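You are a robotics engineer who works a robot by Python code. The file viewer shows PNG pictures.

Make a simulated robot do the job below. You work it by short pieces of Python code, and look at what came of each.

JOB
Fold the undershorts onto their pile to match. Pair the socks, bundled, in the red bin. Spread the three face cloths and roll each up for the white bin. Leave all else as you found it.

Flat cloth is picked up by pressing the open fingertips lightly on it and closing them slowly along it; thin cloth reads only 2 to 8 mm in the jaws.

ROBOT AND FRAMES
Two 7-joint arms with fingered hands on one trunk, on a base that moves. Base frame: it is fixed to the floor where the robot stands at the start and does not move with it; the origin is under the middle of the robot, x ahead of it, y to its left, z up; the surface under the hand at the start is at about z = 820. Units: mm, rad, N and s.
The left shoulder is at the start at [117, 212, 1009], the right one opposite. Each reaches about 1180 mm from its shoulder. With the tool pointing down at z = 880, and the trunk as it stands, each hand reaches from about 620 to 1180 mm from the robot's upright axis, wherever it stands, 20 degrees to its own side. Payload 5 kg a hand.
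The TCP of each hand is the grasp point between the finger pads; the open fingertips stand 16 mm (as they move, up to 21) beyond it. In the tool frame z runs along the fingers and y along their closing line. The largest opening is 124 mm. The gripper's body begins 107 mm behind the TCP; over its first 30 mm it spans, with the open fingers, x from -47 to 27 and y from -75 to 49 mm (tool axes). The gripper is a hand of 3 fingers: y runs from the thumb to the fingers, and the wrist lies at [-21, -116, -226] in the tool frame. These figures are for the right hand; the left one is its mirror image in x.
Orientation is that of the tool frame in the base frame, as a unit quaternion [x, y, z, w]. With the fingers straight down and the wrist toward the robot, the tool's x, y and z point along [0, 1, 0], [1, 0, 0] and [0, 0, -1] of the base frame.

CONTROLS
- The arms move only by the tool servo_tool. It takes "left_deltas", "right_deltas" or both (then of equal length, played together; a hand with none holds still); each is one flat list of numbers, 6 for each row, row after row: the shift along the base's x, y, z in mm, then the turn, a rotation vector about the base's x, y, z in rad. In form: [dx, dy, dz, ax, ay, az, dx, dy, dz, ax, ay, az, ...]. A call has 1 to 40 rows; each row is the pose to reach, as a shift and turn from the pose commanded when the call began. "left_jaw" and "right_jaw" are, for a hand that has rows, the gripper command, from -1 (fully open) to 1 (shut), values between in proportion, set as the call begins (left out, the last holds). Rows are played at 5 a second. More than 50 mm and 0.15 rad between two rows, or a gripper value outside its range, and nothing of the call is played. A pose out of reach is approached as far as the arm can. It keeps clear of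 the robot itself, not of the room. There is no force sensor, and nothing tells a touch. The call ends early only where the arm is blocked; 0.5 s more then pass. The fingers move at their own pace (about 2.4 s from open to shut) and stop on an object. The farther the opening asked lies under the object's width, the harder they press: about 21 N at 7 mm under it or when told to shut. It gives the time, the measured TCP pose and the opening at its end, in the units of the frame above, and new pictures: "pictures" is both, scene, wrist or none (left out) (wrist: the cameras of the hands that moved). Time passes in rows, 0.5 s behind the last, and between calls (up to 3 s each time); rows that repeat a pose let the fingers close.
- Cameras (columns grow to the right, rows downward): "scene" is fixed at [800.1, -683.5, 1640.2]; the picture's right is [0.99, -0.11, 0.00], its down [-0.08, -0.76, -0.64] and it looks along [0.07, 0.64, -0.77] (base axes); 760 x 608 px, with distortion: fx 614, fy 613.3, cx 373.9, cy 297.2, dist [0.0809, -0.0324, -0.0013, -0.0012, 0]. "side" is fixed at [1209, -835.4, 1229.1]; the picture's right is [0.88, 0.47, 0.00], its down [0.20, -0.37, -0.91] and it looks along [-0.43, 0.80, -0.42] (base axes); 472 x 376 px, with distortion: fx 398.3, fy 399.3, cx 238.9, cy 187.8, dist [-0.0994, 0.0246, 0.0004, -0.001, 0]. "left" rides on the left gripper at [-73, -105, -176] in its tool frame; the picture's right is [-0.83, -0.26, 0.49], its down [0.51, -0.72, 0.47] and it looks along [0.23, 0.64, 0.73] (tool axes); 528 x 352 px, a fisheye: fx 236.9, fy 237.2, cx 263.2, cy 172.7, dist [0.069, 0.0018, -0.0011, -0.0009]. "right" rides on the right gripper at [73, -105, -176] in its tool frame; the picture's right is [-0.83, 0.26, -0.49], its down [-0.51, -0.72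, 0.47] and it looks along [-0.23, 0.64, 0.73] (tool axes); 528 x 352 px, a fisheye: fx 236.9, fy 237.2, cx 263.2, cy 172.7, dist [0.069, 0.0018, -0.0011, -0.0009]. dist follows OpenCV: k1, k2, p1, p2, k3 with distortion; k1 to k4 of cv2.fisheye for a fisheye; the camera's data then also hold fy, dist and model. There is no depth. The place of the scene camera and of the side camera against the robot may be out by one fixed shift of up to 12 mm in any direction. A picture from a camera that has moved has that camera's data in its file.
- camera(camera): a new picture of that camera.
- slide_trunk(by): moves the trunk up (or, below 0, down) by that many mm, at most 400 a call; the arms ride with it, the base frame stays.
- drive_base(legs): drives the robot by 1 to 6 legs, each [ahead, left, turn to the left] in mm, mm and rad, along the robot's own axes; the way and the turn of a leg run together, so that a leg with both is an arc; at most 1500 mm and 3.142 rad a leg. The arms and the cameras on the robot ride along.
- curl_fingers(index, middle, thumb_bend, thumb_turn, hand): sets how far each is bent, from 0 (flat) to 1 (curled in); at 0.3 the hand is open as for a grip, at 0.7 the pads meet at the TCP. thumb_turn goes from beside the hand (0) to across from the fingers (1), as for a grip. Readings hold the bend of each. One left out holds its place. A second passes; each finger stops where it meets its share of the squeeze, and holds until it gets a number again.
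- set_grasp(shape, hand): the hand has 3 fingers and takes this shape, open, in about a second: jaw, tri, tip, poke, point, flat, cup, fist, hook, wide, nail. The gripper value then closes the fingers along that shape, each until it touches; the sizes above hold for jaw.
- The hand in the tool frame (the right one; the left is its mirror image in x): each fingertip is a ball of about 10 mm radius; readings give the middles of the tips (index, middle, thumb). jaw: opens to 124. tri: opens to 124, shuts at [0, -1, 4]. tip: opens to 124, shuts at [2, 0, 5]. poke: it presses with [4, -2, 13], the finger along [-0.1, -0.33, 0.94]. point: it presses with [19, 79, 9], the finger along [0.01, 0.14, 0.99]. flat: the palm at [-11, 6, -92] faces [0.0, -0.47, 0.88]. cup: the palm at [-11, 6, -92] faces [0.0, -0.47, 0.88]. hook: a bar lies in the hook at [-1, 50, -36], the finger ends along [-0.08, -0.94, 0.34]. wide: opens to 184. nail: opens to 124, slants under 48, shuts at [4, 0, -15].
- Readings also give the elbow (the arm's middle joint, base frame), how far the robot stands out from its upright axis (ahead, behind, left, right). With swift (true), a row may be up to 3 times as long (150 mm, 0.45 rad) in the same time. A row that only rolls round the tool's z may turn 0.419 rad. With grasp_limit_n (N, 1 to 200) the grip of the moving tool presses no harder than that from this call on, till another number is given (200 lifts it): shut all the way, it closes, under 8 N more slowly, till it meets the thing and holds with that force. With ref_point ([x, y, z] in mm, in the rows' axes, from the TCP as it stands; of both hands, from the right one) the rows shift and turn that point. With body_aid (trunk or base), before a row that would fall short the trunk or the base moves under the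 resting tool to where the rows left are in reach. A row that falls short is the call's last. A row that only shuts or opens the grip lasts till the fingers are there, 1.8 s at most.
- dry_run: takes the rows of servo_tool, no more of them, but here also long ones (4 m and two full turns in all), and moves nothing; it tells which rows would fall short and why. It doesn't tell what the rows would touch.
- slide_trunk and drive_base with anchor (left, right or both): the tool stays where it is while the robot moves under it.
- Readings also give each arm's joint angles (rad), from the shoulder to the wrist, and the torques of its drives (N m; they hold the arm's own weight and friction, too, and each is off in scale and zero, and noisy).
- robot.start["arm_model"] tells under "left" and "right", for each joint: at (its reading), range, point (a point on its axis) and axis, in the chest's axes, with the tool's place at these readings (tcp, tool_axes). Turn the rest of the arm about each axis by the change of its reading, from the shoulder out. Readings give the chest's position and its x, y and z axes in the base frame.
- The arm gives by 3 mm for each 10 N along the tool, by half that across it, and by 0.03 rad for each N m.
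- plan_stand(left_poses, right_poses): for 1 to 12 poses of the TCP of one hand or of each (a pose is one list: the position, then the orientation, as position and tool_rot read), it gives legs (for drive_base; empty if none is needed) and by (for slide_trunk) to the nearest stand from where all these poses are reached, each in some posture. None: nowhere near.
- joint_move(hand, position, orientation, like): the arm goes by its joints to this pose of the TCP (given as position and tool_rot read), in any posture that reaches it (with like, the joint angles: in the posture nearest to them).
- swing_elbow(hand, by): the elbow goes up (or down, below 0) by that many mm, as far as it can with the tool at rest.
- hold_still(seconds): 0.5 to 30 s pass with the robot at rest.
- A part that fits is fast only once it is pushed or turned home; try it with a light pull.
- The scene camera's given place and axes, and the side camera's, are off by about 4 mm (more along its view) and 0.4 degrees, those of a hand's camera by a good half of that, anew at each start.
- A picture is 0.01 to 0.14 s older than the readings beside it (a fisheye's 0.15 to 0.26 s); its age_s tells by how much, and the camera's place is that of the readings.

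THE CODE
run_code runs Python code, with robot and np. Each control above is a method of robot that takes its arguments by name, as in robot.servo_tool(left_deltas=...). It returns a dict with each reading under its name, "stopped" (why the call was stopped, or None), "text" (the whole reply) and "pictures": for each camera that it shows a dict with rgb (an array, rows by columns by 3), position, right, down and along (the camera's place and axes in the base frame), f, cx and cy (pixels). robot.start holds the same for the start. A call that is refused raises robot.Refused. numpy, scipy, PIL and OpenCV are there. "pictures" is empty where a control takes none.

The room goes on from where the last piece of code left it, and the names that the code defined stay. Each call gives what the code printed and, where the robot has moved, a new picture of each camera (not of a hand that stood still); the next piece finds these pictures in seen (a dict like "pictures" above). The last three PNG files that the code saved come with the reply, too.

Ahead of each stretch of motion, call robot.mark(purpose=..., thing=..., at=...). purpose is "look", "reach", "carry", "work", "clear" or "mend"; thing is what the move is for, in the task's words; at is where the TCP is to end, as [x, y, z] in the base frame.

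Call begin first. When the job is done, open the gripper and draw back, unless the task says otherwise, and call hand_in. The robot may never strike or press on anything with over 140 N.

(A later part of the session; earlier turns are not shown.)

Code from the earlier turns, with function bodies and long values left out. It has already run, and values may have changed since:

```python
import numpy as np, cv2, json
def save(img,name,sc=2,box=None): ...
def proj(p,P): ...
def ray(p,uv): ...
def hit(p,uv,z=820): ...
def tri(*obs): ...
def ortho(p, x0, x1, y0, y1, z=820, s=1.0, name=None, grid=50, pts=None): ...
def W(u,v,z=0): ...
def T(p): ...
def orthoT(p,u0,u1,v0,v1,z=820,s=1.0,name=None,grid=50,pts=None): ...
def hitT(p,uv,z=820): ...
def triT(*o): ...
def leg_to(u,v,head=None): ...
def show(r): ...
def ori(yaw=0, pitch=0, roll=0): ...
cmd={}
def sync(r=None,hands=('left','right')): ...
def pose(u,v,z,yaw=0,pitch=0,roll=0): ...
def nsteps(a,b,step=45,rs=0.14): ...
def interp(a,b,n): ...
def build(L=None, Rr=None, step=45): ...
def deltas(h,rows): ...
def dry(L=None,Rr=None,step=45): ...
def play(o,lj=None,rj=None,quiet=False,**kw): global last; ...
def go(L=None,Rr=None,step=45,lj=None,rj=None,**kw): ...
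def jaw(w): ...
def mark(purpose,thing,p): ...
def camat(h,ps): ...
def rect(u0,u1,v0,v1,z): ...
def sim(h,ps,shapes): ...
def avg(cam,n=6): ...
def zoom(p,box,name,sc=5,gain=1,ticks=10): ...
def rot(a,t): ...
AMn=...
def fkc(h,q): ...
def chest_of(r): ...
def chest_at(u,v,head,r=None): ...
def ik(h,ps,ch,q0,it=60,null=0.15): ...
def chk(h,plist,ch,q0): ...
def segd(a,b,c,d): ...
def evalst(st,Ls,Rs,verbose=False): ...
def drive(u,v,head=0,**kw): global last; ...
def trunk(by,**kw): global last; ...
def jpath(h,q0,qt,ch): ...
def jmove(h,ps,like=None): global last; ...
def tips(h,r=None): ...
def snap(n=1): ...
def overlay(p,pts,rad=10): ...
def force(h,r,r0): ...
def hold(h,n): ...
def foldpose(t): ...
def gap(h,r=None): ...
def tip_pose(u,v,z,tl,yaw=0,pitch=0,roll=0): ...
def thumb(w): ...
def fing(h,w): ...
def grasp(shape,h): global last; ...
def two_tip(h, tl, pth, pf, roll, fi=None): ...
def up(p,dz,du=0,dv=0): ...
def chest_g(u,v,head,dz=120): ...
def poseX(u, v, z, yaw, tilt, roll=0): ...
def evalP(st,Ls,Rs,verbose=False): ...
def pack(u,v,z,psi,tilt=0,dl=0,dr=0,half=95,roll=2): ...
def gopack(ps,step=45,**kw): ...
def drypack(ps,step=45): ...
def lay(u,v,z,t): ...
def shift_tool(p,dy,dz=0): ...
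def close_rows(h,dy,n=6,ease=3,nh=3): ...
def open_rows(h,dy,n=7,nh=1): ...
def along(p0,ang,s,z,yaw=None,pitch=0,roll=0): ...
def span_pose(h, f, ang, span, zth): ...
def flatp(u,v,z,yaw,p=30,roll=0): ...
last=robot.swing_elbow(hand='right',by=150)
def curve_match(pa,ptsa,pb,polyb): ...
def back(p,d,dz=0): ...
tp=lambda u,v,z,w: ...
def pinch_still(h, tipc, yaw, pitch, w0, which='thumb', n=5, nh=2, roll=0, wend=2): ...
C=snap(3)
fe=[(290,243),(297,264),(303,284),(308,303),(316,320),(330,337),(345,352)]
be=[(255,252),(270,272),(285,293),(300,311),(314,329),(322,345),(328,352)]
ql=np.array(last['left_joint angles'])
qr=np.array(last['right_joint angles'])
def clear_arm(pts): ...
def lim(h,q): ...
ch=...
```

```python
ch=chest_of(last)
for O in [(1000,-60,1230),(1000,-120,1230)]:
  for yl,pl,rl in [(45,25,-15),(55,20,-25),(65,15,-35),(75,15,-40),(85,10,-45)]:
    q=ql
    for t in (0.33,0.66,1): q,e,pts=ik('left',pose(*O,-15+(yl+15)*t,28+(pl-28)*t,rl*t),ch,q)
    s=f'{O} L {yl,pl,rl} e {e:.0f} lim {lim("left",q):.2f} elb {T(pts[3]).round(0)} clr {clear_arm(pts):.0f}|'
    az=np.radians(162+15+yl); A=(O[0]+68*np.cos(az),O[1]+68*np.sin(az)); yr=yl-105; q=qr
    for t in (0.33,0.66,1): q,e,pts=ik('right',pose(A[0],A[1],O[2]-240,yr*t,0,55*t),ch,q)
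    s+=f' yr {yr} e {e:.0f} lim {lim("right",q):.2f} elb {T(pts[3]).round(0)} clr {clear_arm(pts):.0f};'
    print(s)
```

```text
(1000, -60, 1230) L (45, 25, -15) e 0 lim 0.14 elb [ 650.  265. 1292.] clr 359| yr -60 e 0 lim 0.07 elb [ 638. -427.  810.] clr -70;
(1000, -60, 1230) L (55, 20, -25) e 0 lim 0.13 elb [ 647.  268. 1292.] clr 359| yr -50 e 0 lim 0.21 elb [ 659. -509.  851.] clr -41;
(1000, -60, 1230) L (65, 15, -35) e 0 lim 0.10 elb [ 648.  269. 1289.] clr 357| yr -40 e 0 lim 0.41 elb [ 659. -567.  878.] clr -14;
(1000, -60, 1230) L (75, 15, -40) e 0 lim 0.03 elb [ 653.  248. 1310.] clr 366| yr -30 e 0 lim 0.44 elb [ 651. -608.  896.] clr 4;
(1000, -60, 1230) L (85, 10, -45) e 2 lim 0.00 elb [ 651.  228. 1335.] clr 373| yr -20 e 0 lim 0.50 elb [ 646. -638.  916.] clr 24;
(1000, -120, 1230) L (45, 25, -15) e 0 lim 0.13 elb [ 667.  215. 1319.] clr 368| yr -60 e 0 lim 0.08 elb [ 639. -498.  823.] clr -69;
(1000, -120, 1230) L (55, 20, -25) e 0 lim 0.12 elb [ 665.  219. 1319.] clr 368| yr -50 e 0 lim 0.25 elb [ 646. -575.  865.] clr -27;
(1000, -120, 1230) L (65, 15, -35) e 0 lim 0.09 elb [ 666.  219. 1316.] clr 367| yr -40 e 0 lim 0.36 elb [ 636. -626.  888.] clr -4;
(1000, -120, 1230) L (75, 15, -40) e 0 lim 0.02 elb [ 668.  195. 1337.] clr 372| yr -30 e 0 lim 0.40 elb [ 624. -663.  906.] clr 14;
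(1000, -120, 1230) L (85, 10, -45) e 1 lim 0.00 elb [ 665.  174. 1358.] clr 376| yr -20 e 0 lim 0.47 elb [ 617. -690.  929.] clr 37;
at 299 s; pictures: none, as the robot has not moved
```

```python
Lw=[pose(992,-88,1215,-10,28,0),pose(1000,-100,1275,60,15,-32)]
r=dry(Lw)
rows=interp(cmd['left'],Lw[0],3)+interp(Lw[0],Lw[1],16)
play({'left':rows+[rows[-1]]*2})
print(gap('left'))
```

```text
every row is in reach
left fingertips at the last pose, as now bent (base frame): [[1000.0, 189.0, 1276.0], [979.0, 198.0, 1263.0], [987.0, 178.0, 1267.0]]
t 306.5 stop None base [ 187. -200.] 0.006
  left [ 999.5  -99.5 1274.4] w 0.2 j [2.648, 0.565, -1.545, 1.812, 0.963, -1.881, 2.175] elb [ 652.  237. 1324.]
  right [ 964.9 -384.   933.8] w 39.5 j [2.11, 1.161, -1.763, 2.199, -0.082, -0.731, 1.634] elb [ 503. -838. 1108.]
  err {'left': 0.9}
[18.  22.2]
at 307 s; pictures: scene, left, side
```

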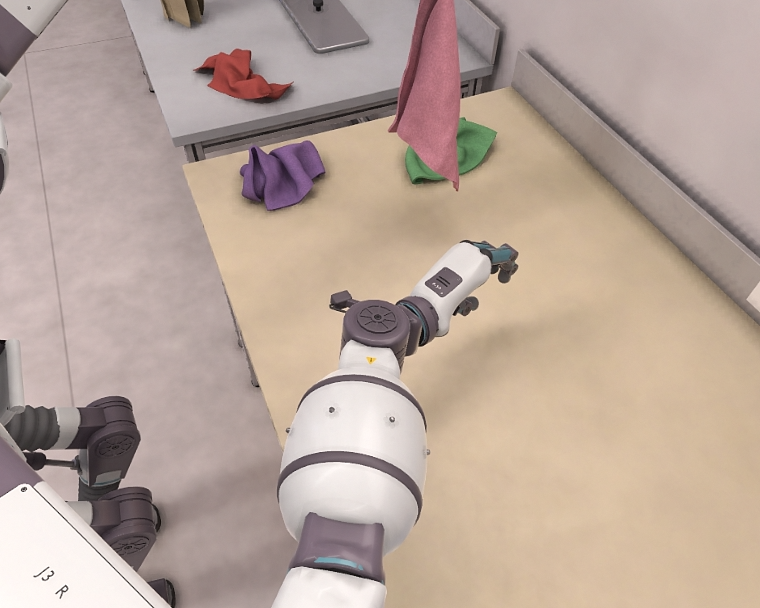

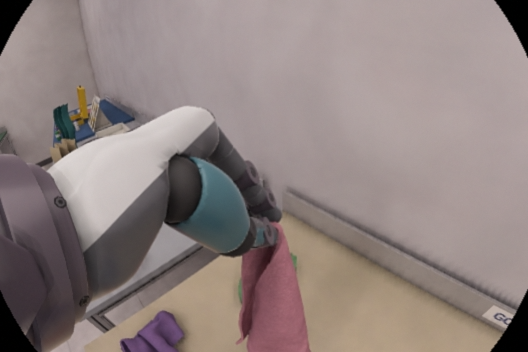

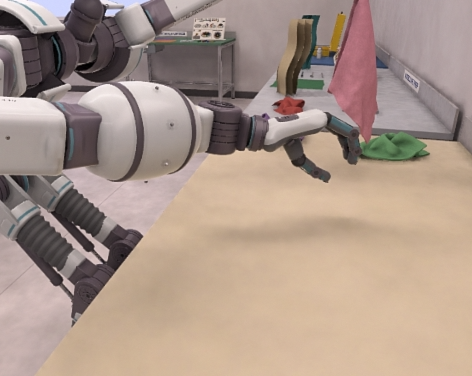

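```python
C=snap(2)
zoom(C['scene'],(350,0,520,210),'a.png',5,1.2)
zoom(C['side'],(290,0,420,170),'b.png',6,1.2)
zoom(C['left'],(0,0,528,352),'c.png',2,1.3)
```

```text
at 310 s; pictures: a.png, b.png, c.png
```

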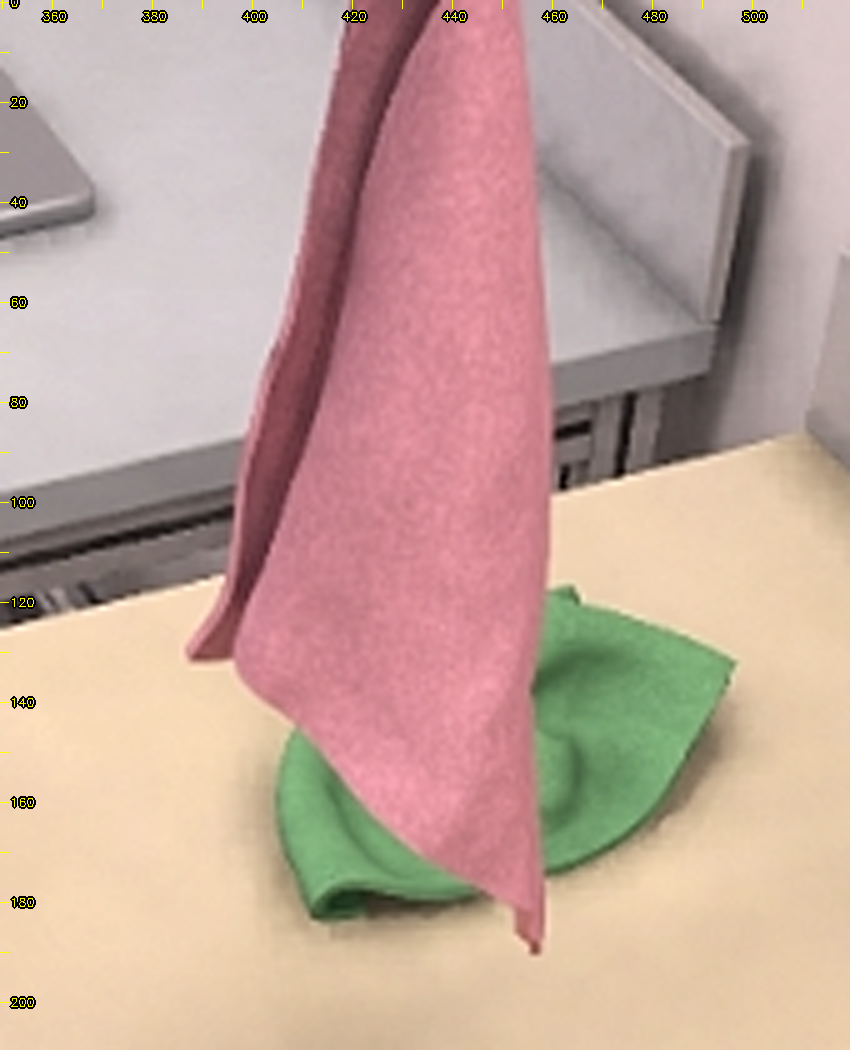

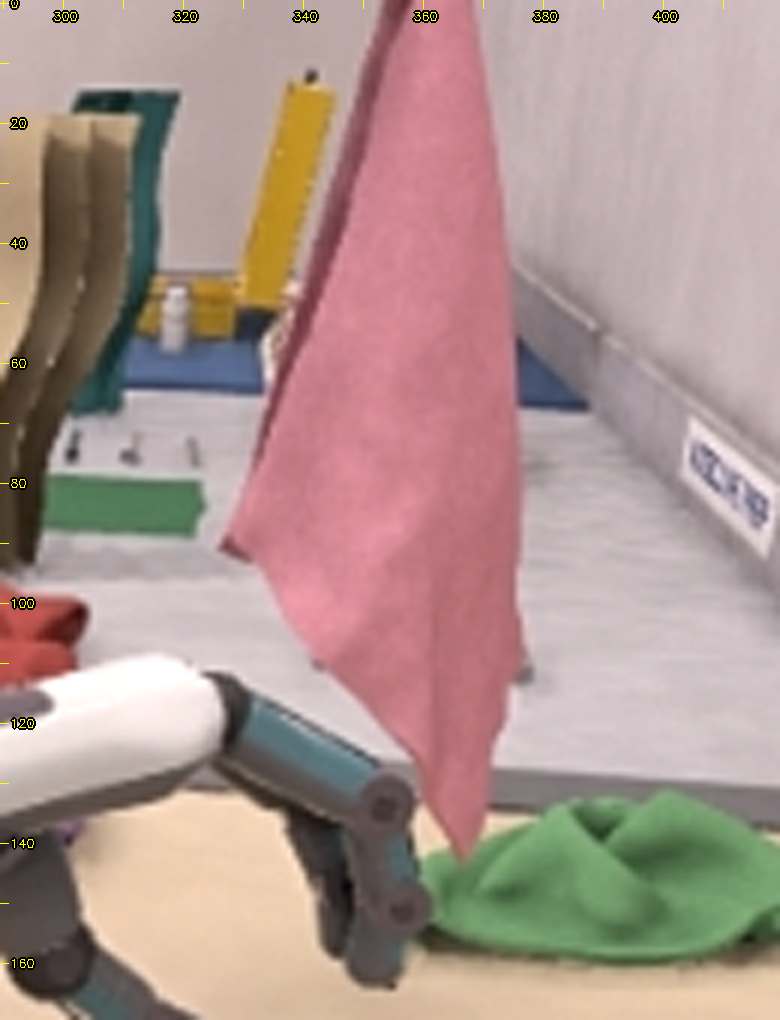

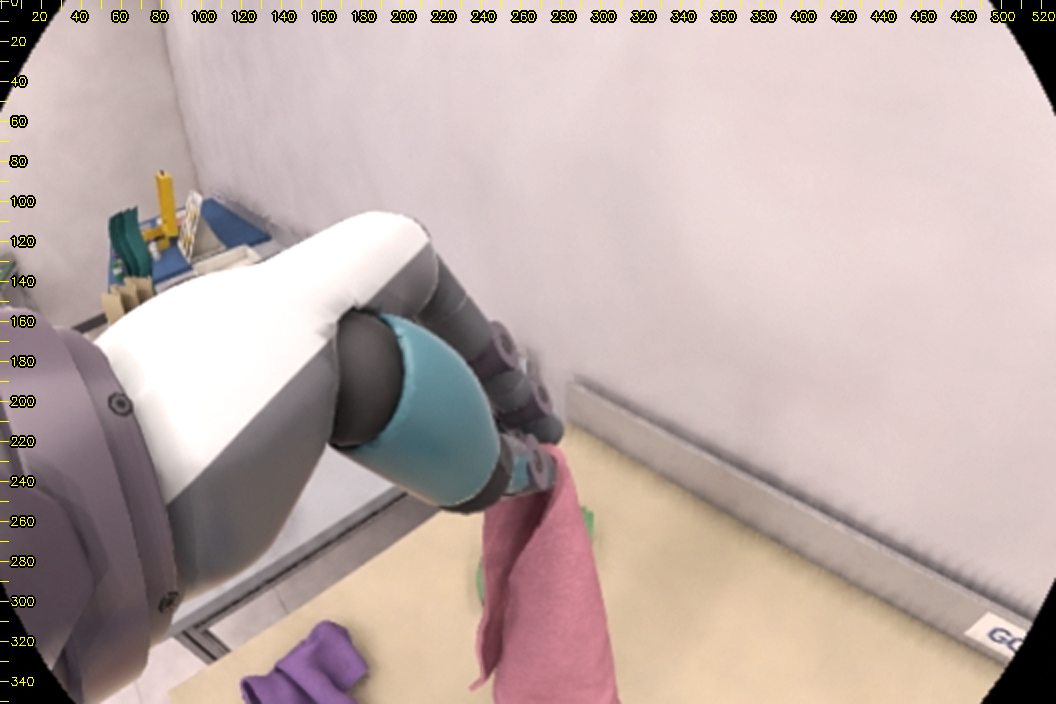

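```python
print('B',triT((C['scene'],(387,131)),(C['side'],(326,90)),(C['left'],(233,344))))
print('A',triT((C['scene'],(396.5,133)),(C['side'],(331,93))))
print('A low',triT((C['scene'],(409,145)),(C['side'],(340,107))))
print('low',triT((C['scene'],(456,189)),(C['side'],(366.5,144))))
fe=[(272,246),(266,264),(256,277),(252,290),(249,310),(246,330),(246,350)]
print('front'); _=curve_match(C['left'],fe,C['scene'],[(445,-20),(437,0),(427,18),(421,45),(416,72),(409,96),(400,118),(396,130)])
be=[(241,255),(240,280),(240,300),(237,322),(238,336)]
print('back'); _=curve_match(C['left'],be,C['scene'],[(420,-20),(418,0),(412,35),(407,62),(400,85),(396,105),(394,121),(387,131)])
zoom(C['left'],(215,215,325,352),'c.png',8,1.4)
zoom(C['right'],(0,0,300,150),'b.png',4,1.4)
```

```text
B (array([ 933.6,  -81.9, 1025.6]), [1.0, 0.9, 0.9])
A (array([ 948.7,  -84.6, 1019.3]), [1.3, 1.3])
A low (array([976. , -78.7, 982.9]), [2.0, 2.0])
low (array([1049.1, -134.1,  903.8]), [1.4, 1.4])
front
(272, 246) [ 995. -116. 1255.] 0.2
(266, 264) [ 986. -117. 1237.] 0.0
(256, 277) [ 980. -106. 1208.] 0.2
(252, 290) [ 980.  -95. 1166.] 0.0
(249, 310) [ 973.  -88. 1108.] 0.2
(246, 330) [ 957.  -94. 1070.] 0.0
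(246, 350) [ 938. -112. 1056.] 0.0
back
(241, 255) [ 966. -108. 1262.] 0.0
(240, 280) [ 966.  -95. 1206.] 0.2
(240, 300) [ 962.  -92. 1162.] 0.0
(237, 322) [ 950.  -89. 1105.] 0.0
(238, 336) [ 943.  -92. 1067.] 0.0
at 310 s; pictures: c.png, b.png
```

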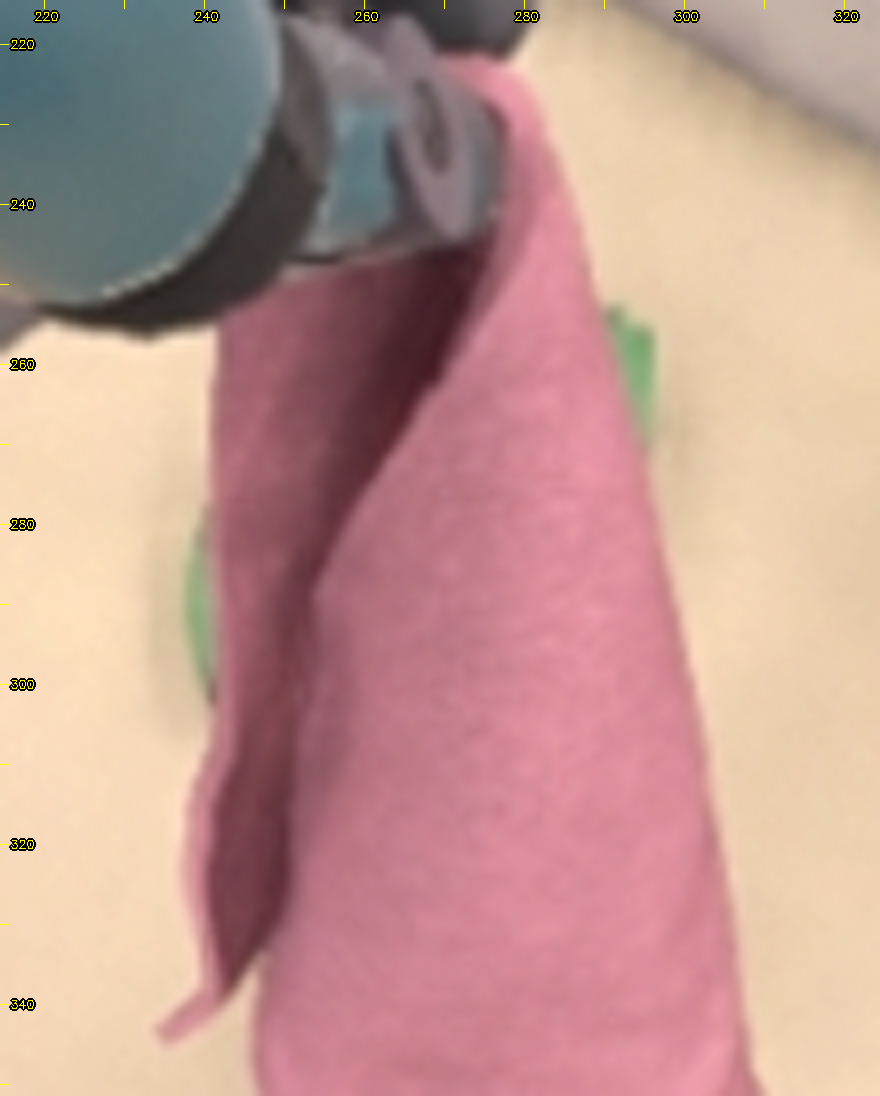

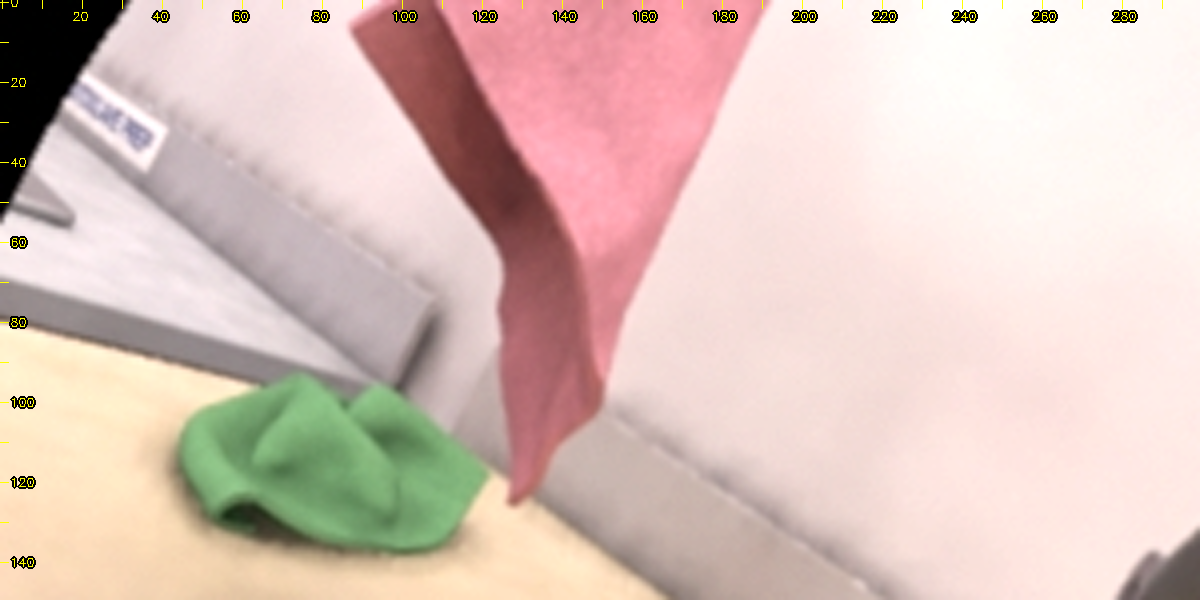

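```python
sp=[(396,130),(398,137),(404,142),(410,146),(416,154),(424,163),(432,170),(442,176),(452,181)]
print('front lower'); _=curve_match(C['right'],[(108,0),(115,14),(122,28),(130,40),(140,55),(145,70),(149,90)],C['scene'],sp)
print('B',triT((C['scene'],(387,131)),(C['side'],(326,90)),(C['right'],(86.5,7))))
sd=[(326,90),(332,94),(337,103),(342,110),(350,118),(357,126),(362,137),(366.5,144)]
print('back lower'); _=curve_match(C['right'],[(95,20),(105,35),(115,50),(124,62),(125,90)],C['side'],sd)
print('front lower via side'); _=curve_match(C['right'],[(108,0),(115,14),(122,28),(130,40),(140,55)],C['side'],sd)
ch=chest_of(last)
for a in [(945,-112,1035,-85,0,70),(945,-112,1035,-75,0,75),(945,-112,1035,-70,0,90),(945,-112,1035,-60,0,90)]:
    q=np.array(last['right_joint angles'])
    for t in (0.33,0.66,1): q,e,pts=ik('right',pose(a[0],a[1],a[2],a[3]*t,0,a[5]*t),ch,q)
    print(a,round(e),round(lim('right',q),2),T(pts[3]).round(0),round(clear_arm(pts)))
```

```text
front lower
(108, 0) [ 938. -112. 1041.] 0.0
(115, 14) [ 945. -128. 1031.] 0.2
(122, 28) [ 955. -141. 1021.] 0.0
(130, 40) [ 961. -157. 1014.] 0.2
(140, 55) [ 970. -174. 1005.] 0.2
(145, 70) [ 984. -180.  994.] 0.0
(149, 90) [1007. -182.  975.] 0.0
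B (array([ 935.2,  -80.7, 1024.5]), [1.5, 1.0, 2.4])
back lower
(95, 20) [ 952.  -92. 1015.] 0.2
(105, 35) [ 961. -114. 1005.] 0.4
(115, 50) [ 970. -133.  996.] 0.2
(124, 62) [ 978. -149.  989.] 0.0
(125, 90) [1012. -143.  957.] 0.2
front lower via side
(108, 0) [ 932. -123. 1036.] 7.0
(115, 14) [ 942. -133. 1030.] 0.2
(122, 28) [ 953. -143. 1021.] 0.4
(130, 40) [ 960. -158. 1014.] 0.0
(140, 55) [ 968. -175. 1005.] 0.0
(945, -112, 1035, -85, 0, 70) 0 0.14 [ 553. -264.  764.] -28
(945, -112, 1035, -75, 0, 75) 0 0.24 [ 545. -310.  743.] -32
(945, -112, 1035, -70, 0, 90) 0 0.34 [ 518. -357.  716.] -35
(945, -112, 1035, -60, 0, 90) 0 0.4 [ 511. -390.  709.] -38
at 310 s; pictures: none, as the robot has not moved
```

```python
ql=np.array(last['left_joint angles']); qr=np.array(last['right_joint angles'])
for st in [(60,-200,0),(60,-260,0)]:
  ch=chest_g(*st)
  for O in [(1020,-80,1275),(1060,-60,1275)]:
    for yl,pl,rl in [(45,40,0),(55,45,0),(65,45,0)]:
        q=ql
        for t in (0.5,1): q,e,pts=ik('left',pose(*O,60+(yl-60)*t,15+(pl-15)*t,-32*(1-t)),ch,q)
        s=f'{st} {O} L {yl,pl,rl} e {e:.0f} lim {lim("left",q):.2f} elb {T(pts[3]).round(0)} wr {T(pts[5]).round(0)}|'
        az=np.radians(180+yl); A=(O[0]+65*np.cos(az),O[1]+65*np.sin(az)); yr=yl-90-25; q=qr
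        for t in (0.33,0.66,1): q,e,pts=ik('right',pose(A[0],A[1],O[2]-240,yr*t,0,70*t),ch,q)
        s+=f' yr {yr} e {e:.0f} lim {lim("right",q):.2f} elb {T(pts[3]).round(0)} clr {clear_arm(pts):.0f};'
        print(s)
```

```text
(60, -200, 0) (1020, -80, 1275) L (45, 40, 0) e 0 lim 0.12 elb [ 600.  126. 1264.] wr [ 840. -230. 1373.]| yr -70 e 0 lim 0.36 elb [ 516. -369.  819.] clr 21;
(60, -200, 0) (1020, -80, 1275) L (55, 45, 0) e 0 lim 0.02 elb [ 604.   85. 1277.] wr [ 864. -266. 1353.]| yr -60 e 0 lim 0.46 elb [ 520. -419.  821.] clr 17;
(60, -200, 0) (1020, -80, 1275) L (65, 45, 0) e 10 lim 0.00 elb [ 596.   32. 1315.] wr [ 899. -290. 1353.]| yr -50 e 0 lim 0.56 elb [ 523. -466.  830.] clr 14;
(60, -200, 0) (1060, -60, 1275) L (45, 40, 0) e 0 lim 0.20 elb [ 613.  111. 1226.] wr [ 880. -210. 1373.]| yr -70 e 0 lim 0.35 elb [ 540. -364.  850.] clr 3;
(60, -200, 0) (1060, -60, 1275) L (55, 45, 0) e 0 lim 0.10 elb [ 621.   69. 1221.] wr [ 904. -246. 1353.]| yr -60 e 0 lim 0.45 elb [ 541. -409.  848.] clr 1;
(60, -200, 0) (1060, -60, 1275) L (65, 45, 0) e 0 lim 0.03 elb [ 620.   18. 1242.] wr [ 939. -270. 1353.]| yr -50 e 0 lim 0.53 elb [ 543. -450.  853.] clr 1;
(60, -260, 0) (1020, -80, 1275) L (45, 40, 0) e 0 lim 0.14 elb [ 592.  112. 1240.] wr [ 840. -230. 1373.]| yr -70 e 0 lim 0.30 elb [ 529. -399.  842.] clr 10;
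(60, -260, 0) (1020, -80, 1275) L (55, 45, 0) e 0 lim 0.03 elb [ 602.   76. 1248.] wr [ 864. -266. 1353.]| yr -60 e 0 lim 0.40 elb [ 534. -446.  840.] clr 5;
(60, -260, 0) (1020, -80, 1275) L (65, 45, 0) e 11 lim 0.00 elb [ 595.   29. 1301.] wr [ 899. -290. 1353.]| yr -50 e 0 lim 0.49 elb [ 537. -490.  844.] clr 3;
(60, -260, 0) (1060, -60, 1275) L (45, 40, 0) e 0 lim 0.22 elb [ 605.   95. 1207.] wr [ 880. -210. 1373.]| yr -70 e 0 lim 0.29 elb [ 553. -393.  877.] clr 7;
(60, -260, 0) (1060, -60, 1275) L (55, 45, 0) e 0 lim 0.12 elb [ 617.   55. 1198.] wr [ 904. -246. 1353.]| yr -60 e 0 lim 0.38 elb [ 555. -436.  870.] clr 1;
(60, -260, 0) (1060, -60, 1275) L (65, 45, 0) e 0 lim 0.04 elb [ 620.   10. 1224.] wr [ 939. -270. 1353.]| yr -50 e 0 lim 0.46 elb [ 556. -476.  871.] clr 0;
at 310 s; pictures: none, as the robot has not moved
```

```python
ch=chest_of(last)
gB=pose(960,-90,1017,72,0,-72)
way=[pose(900,-300,985,35,30,-20),pose(865,-160,1030,60,10,-55),back(gB,75),gB]
q=np.array(last['right_joint angles']); p0=cmd['right']
for p in way:
    for pp in interp(p0,p,3): q,e,pts=ik('right',pp,ch,q,30)
    p0=p
    print(round(e),q.round(2),round(lim('right',q),2),'elb',T(pts[3]).round(0),'wr',T(pts[5]).round(0),round(clear_arm(pts)),'cam',T(p[0]+p[1].apply([73,-105,-176])).round(0))
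r=dry(Rr=way)
```

```text
0 [ 1.89  0.99 -1.3   2.36  0.4  -1.13  0.91] 0.15 elb [ 564. -793. 1059.] wr [ 695. -374. 1117.] 171 cam [ 694. -287. 1054.]
0 [ 2.08  0.55 -1.42  2.34  0.38 -1.56  0.4 ] 0.18 elb [ 706. -630. 1099.] wr [ 646. -195. 1154.] 207 cam [ 649. -163. 1052.]
0 [ 2.03  0.36 -1.44  2.2   0.21 -1.51  0.03] 0.32 elb [ 736. -546. 1071.] wr [ 659. -114. 1130.] 179 cam [ 679. -109. 1025.]
0 [ 1.87  0.4  -1.32  2.08  0.15 -1.35 -0.13] 0.43 elb [ 716. -567. 1005.] wr [ 727. -136. 1107.] 113 cam [ 747. -131. 1002.]
every row is in reach
right fingertips at the last pose, as now bent (base frame): [[949.0, 215.0, 1007.0], [956.0, 215.0, 1030.0], [949.0, 155.0, 1015.0]]
at 313 s; pictures: scene, side
```

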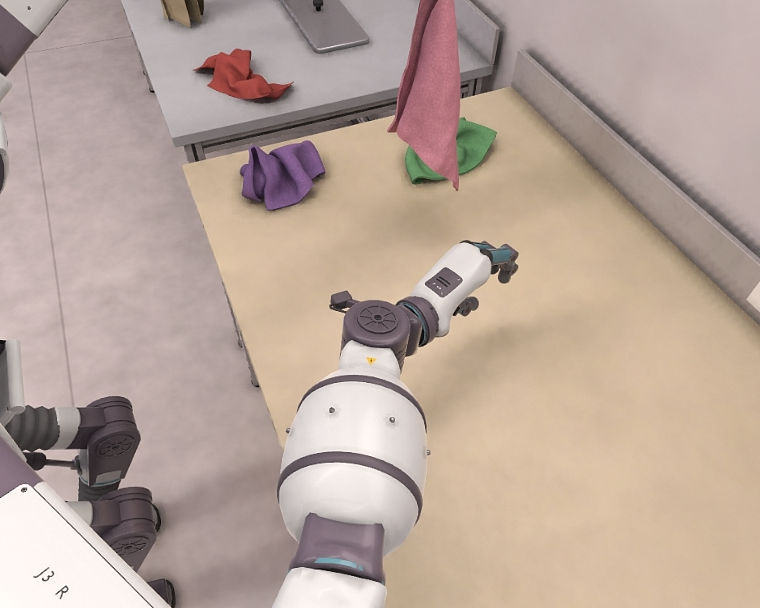

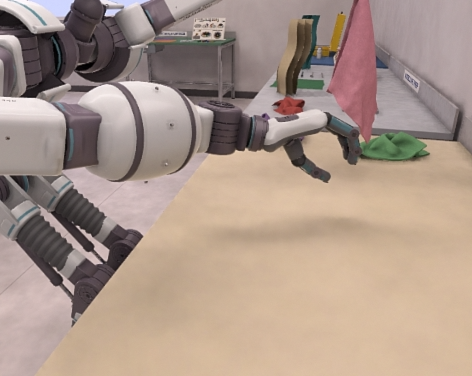

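```python
mark('reach','pink face cloth',gB)
go(Rr=[pose(905,-300,985,35,30,-20),pose(875,-160,1025,60,10,-55),back(gB,70)],step=40,rj=jaw(30))
C=snap(3)
zoom(C['right'],(150,90,400,330),'a.png',4,1.4)
zoom(C['side'],(270,40,400,170),'b.png',7,1.2)
zoom(C['left'],(150,215,330,352),'c.png',6,1.4)
```

```text
t 316.2 stop None base [ 187. -200.] 0.006
  left [1000.7 -101.4 1273.4] w 0.2 j [2.648, 0.565, -1.545, 1.812, 0.963, -1.88, 2.175] elb [ 651.  237. 1326.]
  right [ 896.7  -68.1 1039.4] w 30.8 j [2.641, 0.264, -2.011, 2.19, 0.38, -1.316, 0.653] elb [ 703. -507. 1332.]
  err {'right': 1.6}
at 317 s; pictures: scene, right, side, a.png, b.png, c.png
```

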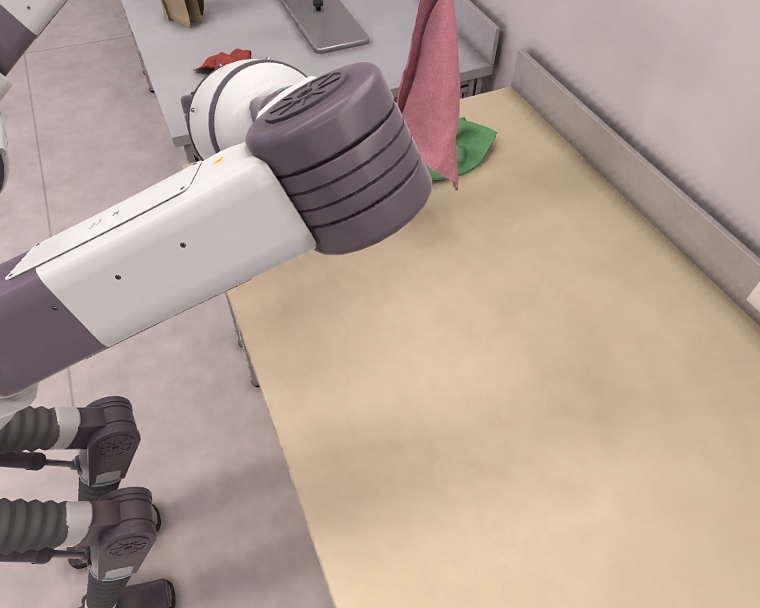

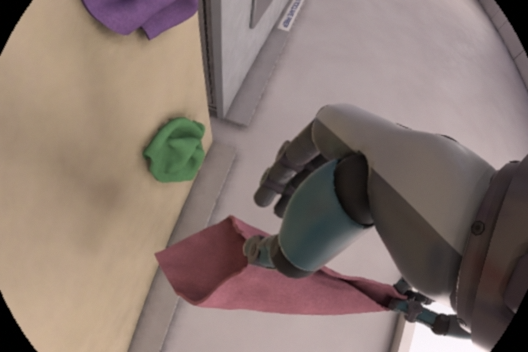

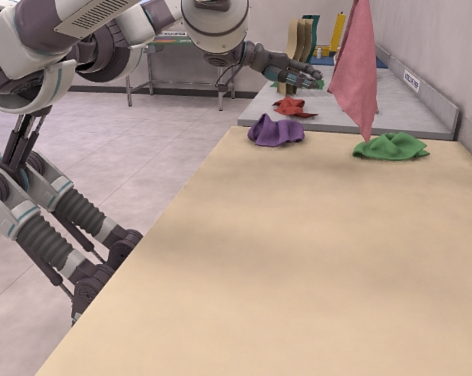

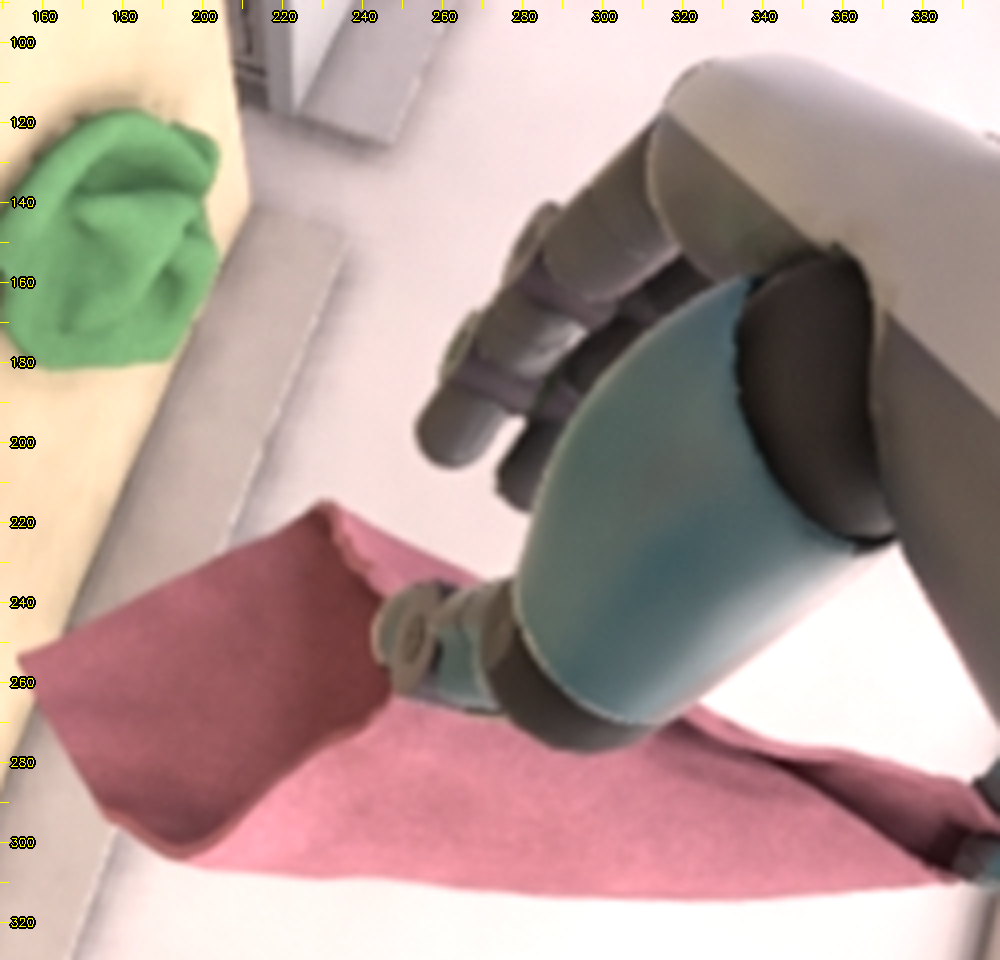

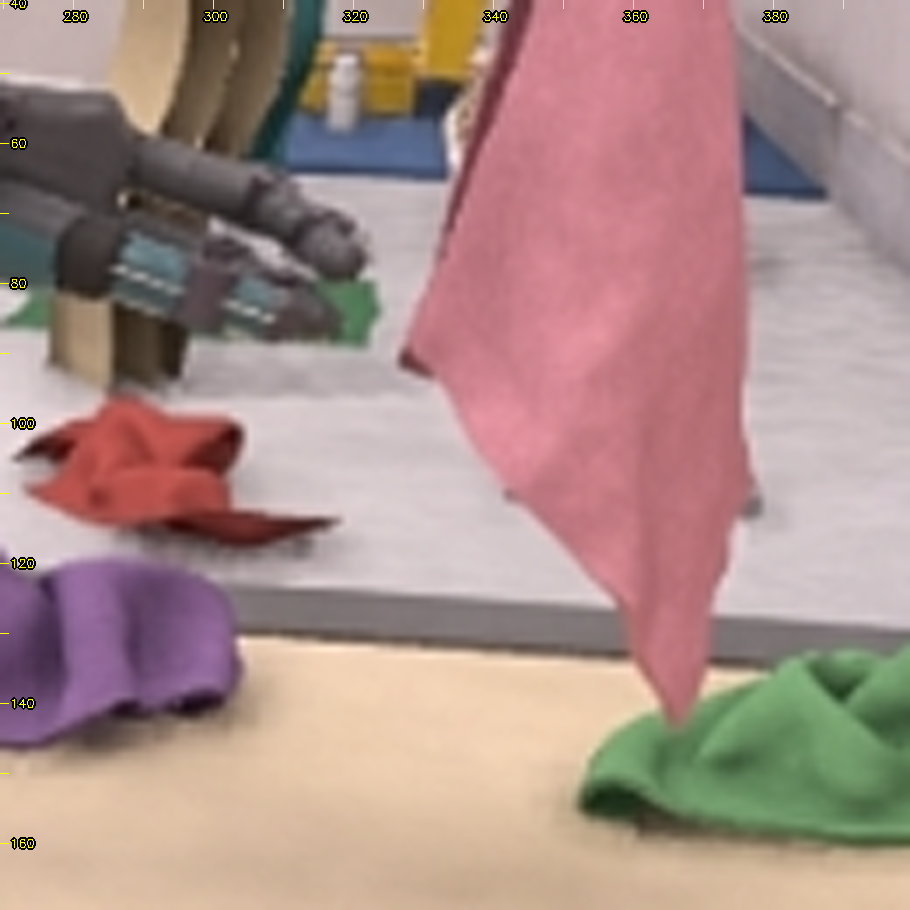

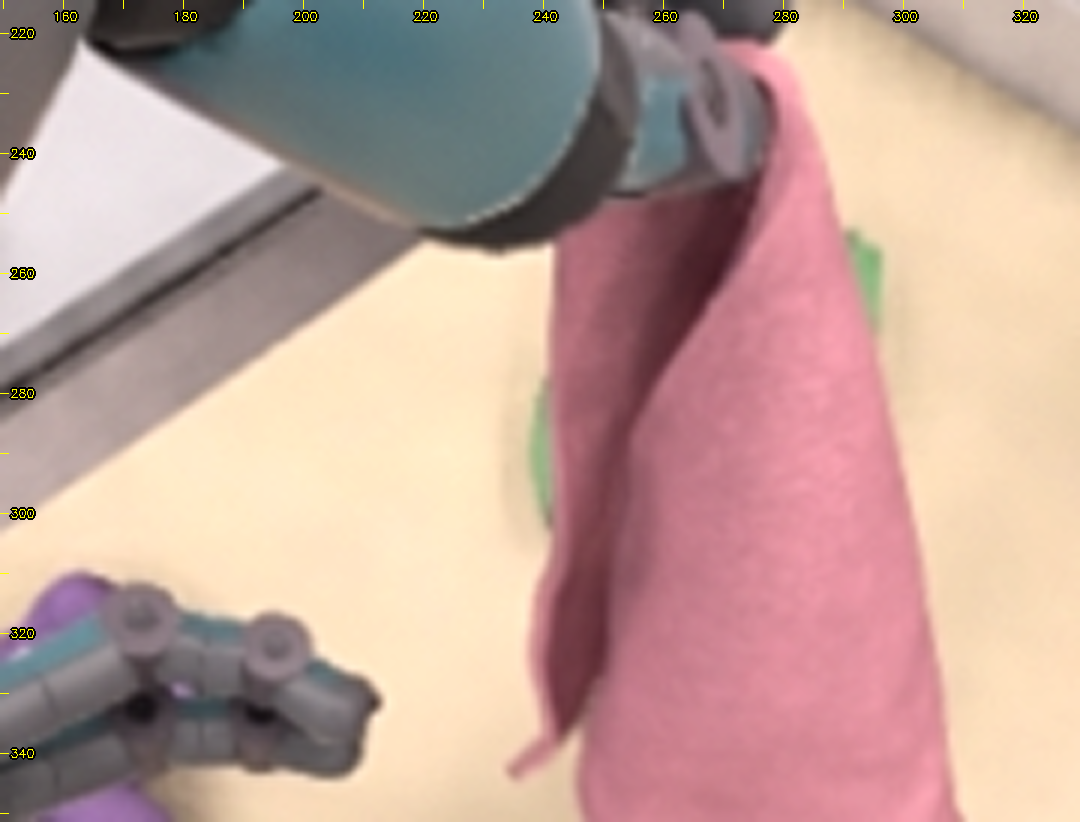

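```python
print('B',triT((C['right'],(231,215)),(C['side'],(326.5,90.5)),(C['left'],(234,343.5))))
gB=pose(955,-91,1019,72,0,-72)
go(Rr=[back(gB,35,-6),gB],step=[14,9],quiet=True)
C=snap(2)
zoom(C['right'],(190,150,350,310),'a.png',6,1.4)
zoom(C['left'],(190,260,310,352),'c.png',8,1.4)
zoom(C['side'],(300,50,390,150),'b.png',8,1.2)
```

```text
B (array([ 935.2,  -71.5, 1012.2]), [8.7, 9.5, 6.9])
at 323 s; pictures: scene, right, side, a.png, c.png, b.png
```

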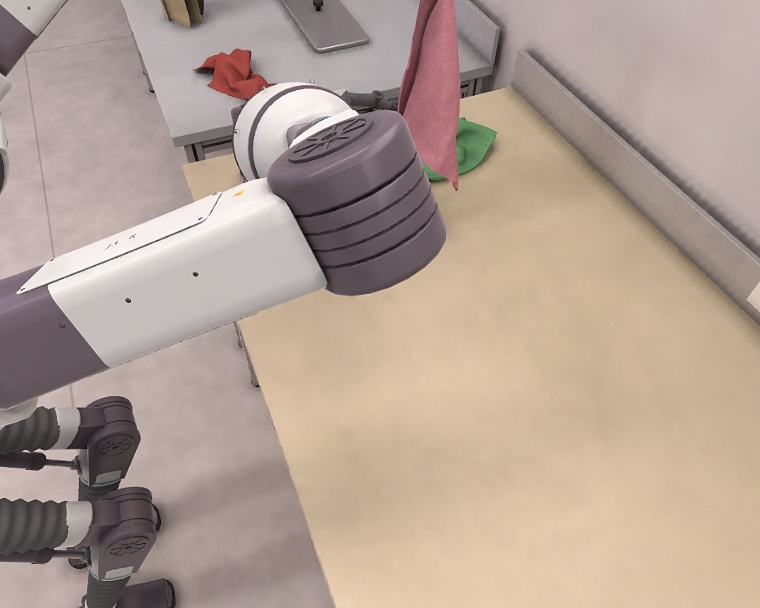

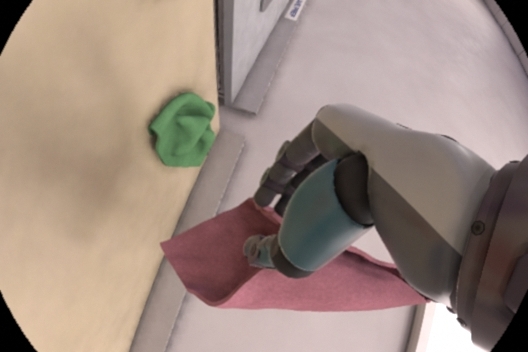

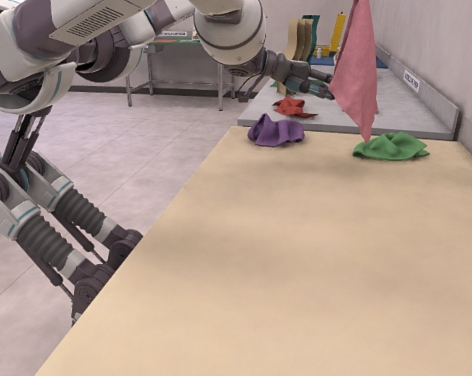

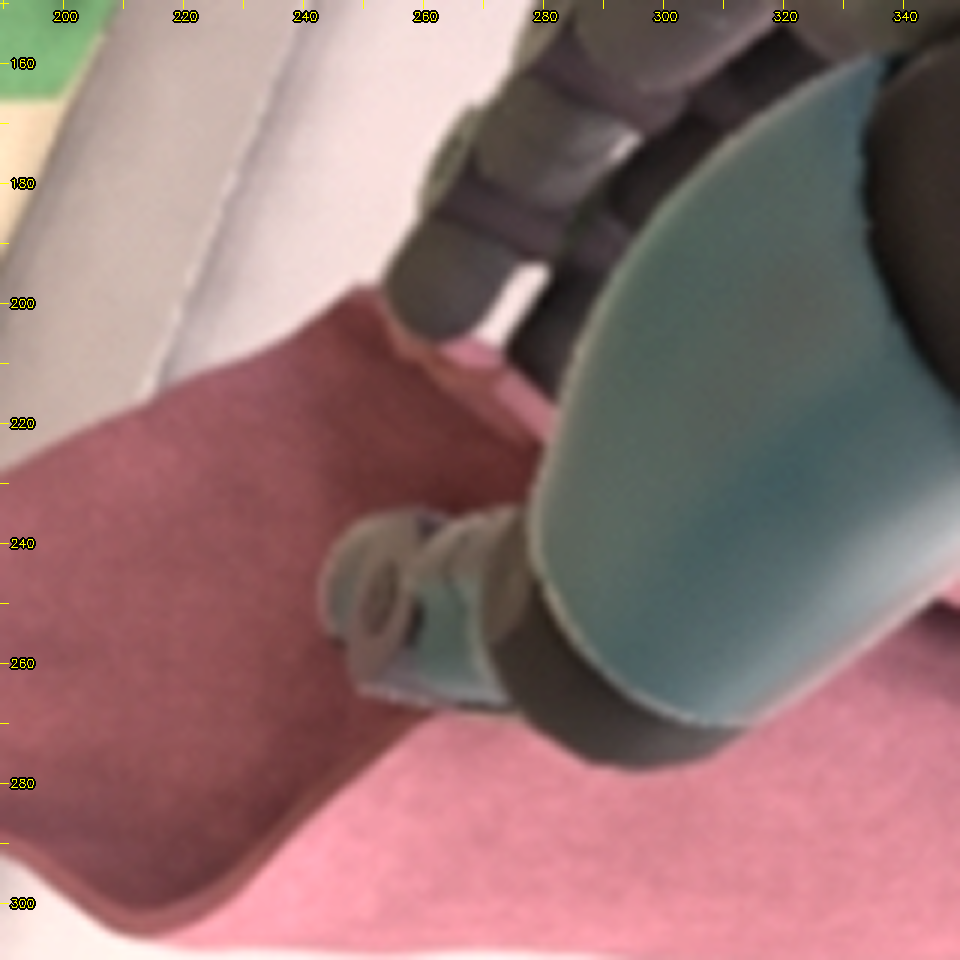

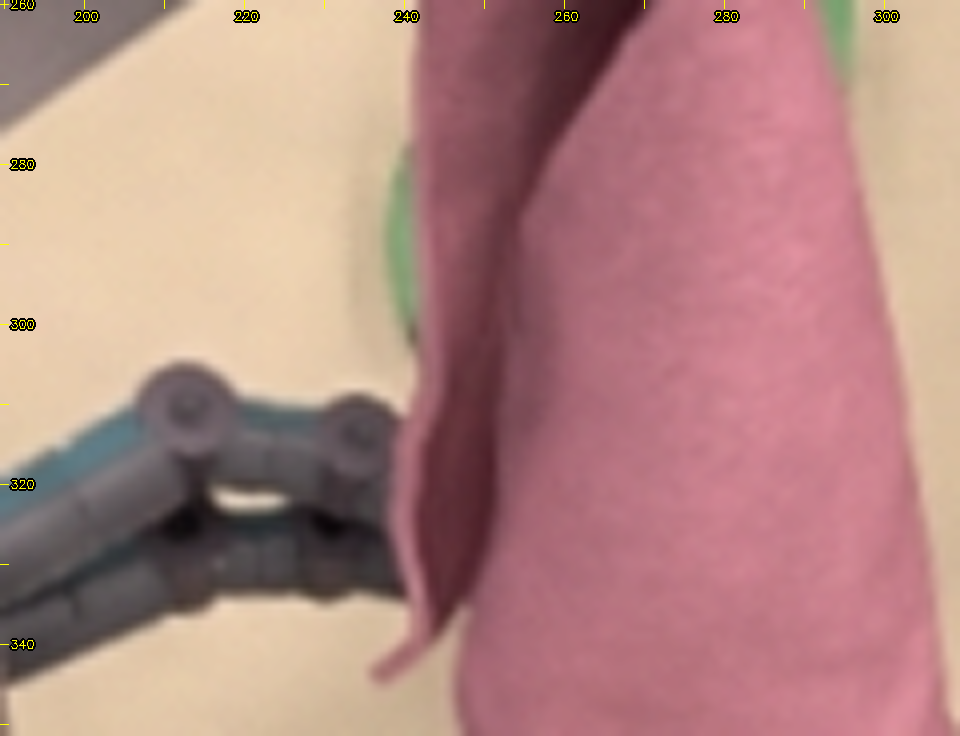

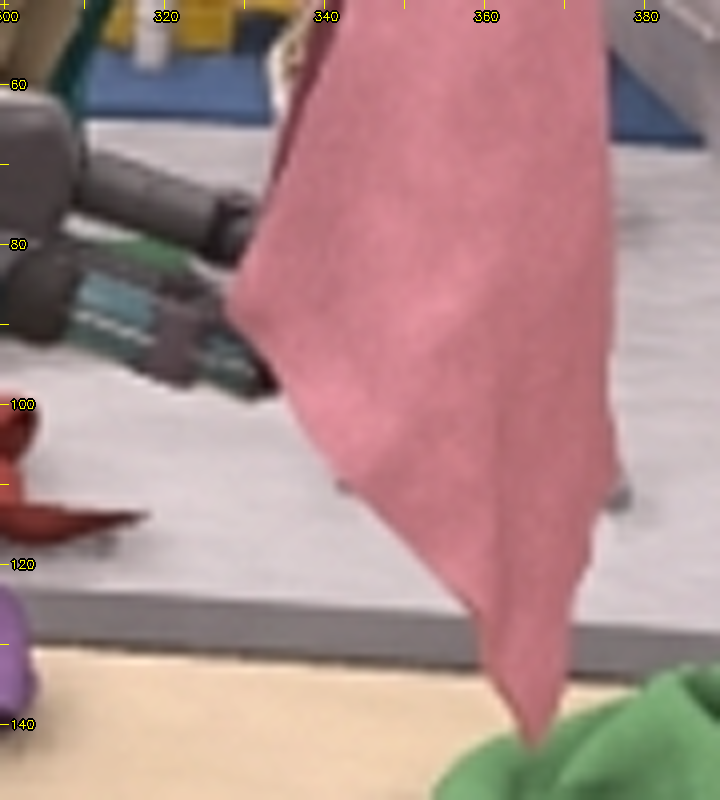

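```python
show(last); tp_=np.array([T(x) for x in tips('right')]); print(tp_.round(0))
for nm,X in [('B',(935,-81,1025)),('up',(943,-92,1067)),('A',(937,-108,1043)),('idx',tp_[0]),('mid',tp_[1]),('th',tp_[2]),('low',(1049,-134,904))]:
    print(nm,[np.round(proj(C[c],W(*X)),1) for c in('right','left','side')])
print(triT((C['right'],(249,197)),(C['left'],(236,344))), triT((C['right'],(249,197)),(C['left'],(242,338))))
print(triT((C['right'],(161,243)),(C['side'],(366.5,144))))
```

```text
t 322.1 stop None base [ 187. -200.] 0.006
  left [1000.8  -99.7 1272.9] w 0.2 j [2.648, 0.565, -1.545, 1.812, 0.963, -1.881, 2.175] elb [ 651.  237. 1326.]
  right [ 954.4  -90.8 1017. ] w 30.8 j [2.594, 0.319, -2.056, 2.098, 0.302, -1.196, 0.623] elb [ 710. -533. 1308.]
[[ 964.  -68. 1008.]
 [ 972.  -70. 1030.]
 [ 949. -115. 1016.]]
B [array([279.5, 208.5]), array([233.5, 342.6]), array([326.2,  89.9])]
up [array([318.7, 237. ]), array([238.3, 335.9]), array([330.7,  74.4])]
A [array([289.9, 245.9]), array([244.5, 350.6]), array([327.6,  84.9])]
idx [array([262. , 196.7]), array([242.6, 329.1]), array([336.8,  95.8])]
mid [array([280.8, 207.6]), array([245.3, 322.6]), array([340.5,  87.9])]
th [array([254.7, 244.6]), array([254.9, 353.1]), array([331.4,  96.5])]
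low [array([162. , 231.9]), array([300.1, 338.5]), array([366.9, 143.6])]
(array([939.3, -78. , 997.7]), [1.3, 1.3]) (array([953.9, -75.3, 996.9]), [0.0, 0.0])
(array([1046.6, -147.8,  908.2]), [0.9, 0.9])
at 323 s; pictures: none, as the robot has not moved
```

```python
p=cmd['right']; p2=(p[0]+p[1].apply([0,5,0]),p[1])
play({'right':interp(p,p2,3)+[p2]*2},rj=1)
print(gap('right'),gap('left'))
C=snap(2)
zoom(C['right'],(190,150,350,310),'a.png',6,1.4)
zoom(C['left'],(190,260,310,352),'c.png',8,1.4)
zoom(C['side'],(300,50,390,150),'b.png',8,1.2)
```

```text
t 327.3 stop None base [ 187. -200.] 0.006
  left [1000.9  -99.8 1272.8] w 0.2 j [2.648, 0.565, -1.545, 1.812, 0.963, -1.881, 2.175] elb [ 651.  237. 1326.]
  right [ 956.3  -85.3 1017.6] w 0.0 j [2.597, 0.305, -2.061, 2.086, 0.305, -1.19, 0.632] elb [ 708. -525. 1312.]
  err {'right': 1.7}
[22.5 23. ] [18.  22.2]
at 328 s; pictures: scene, right, side, a.png, c.png, b.png
```

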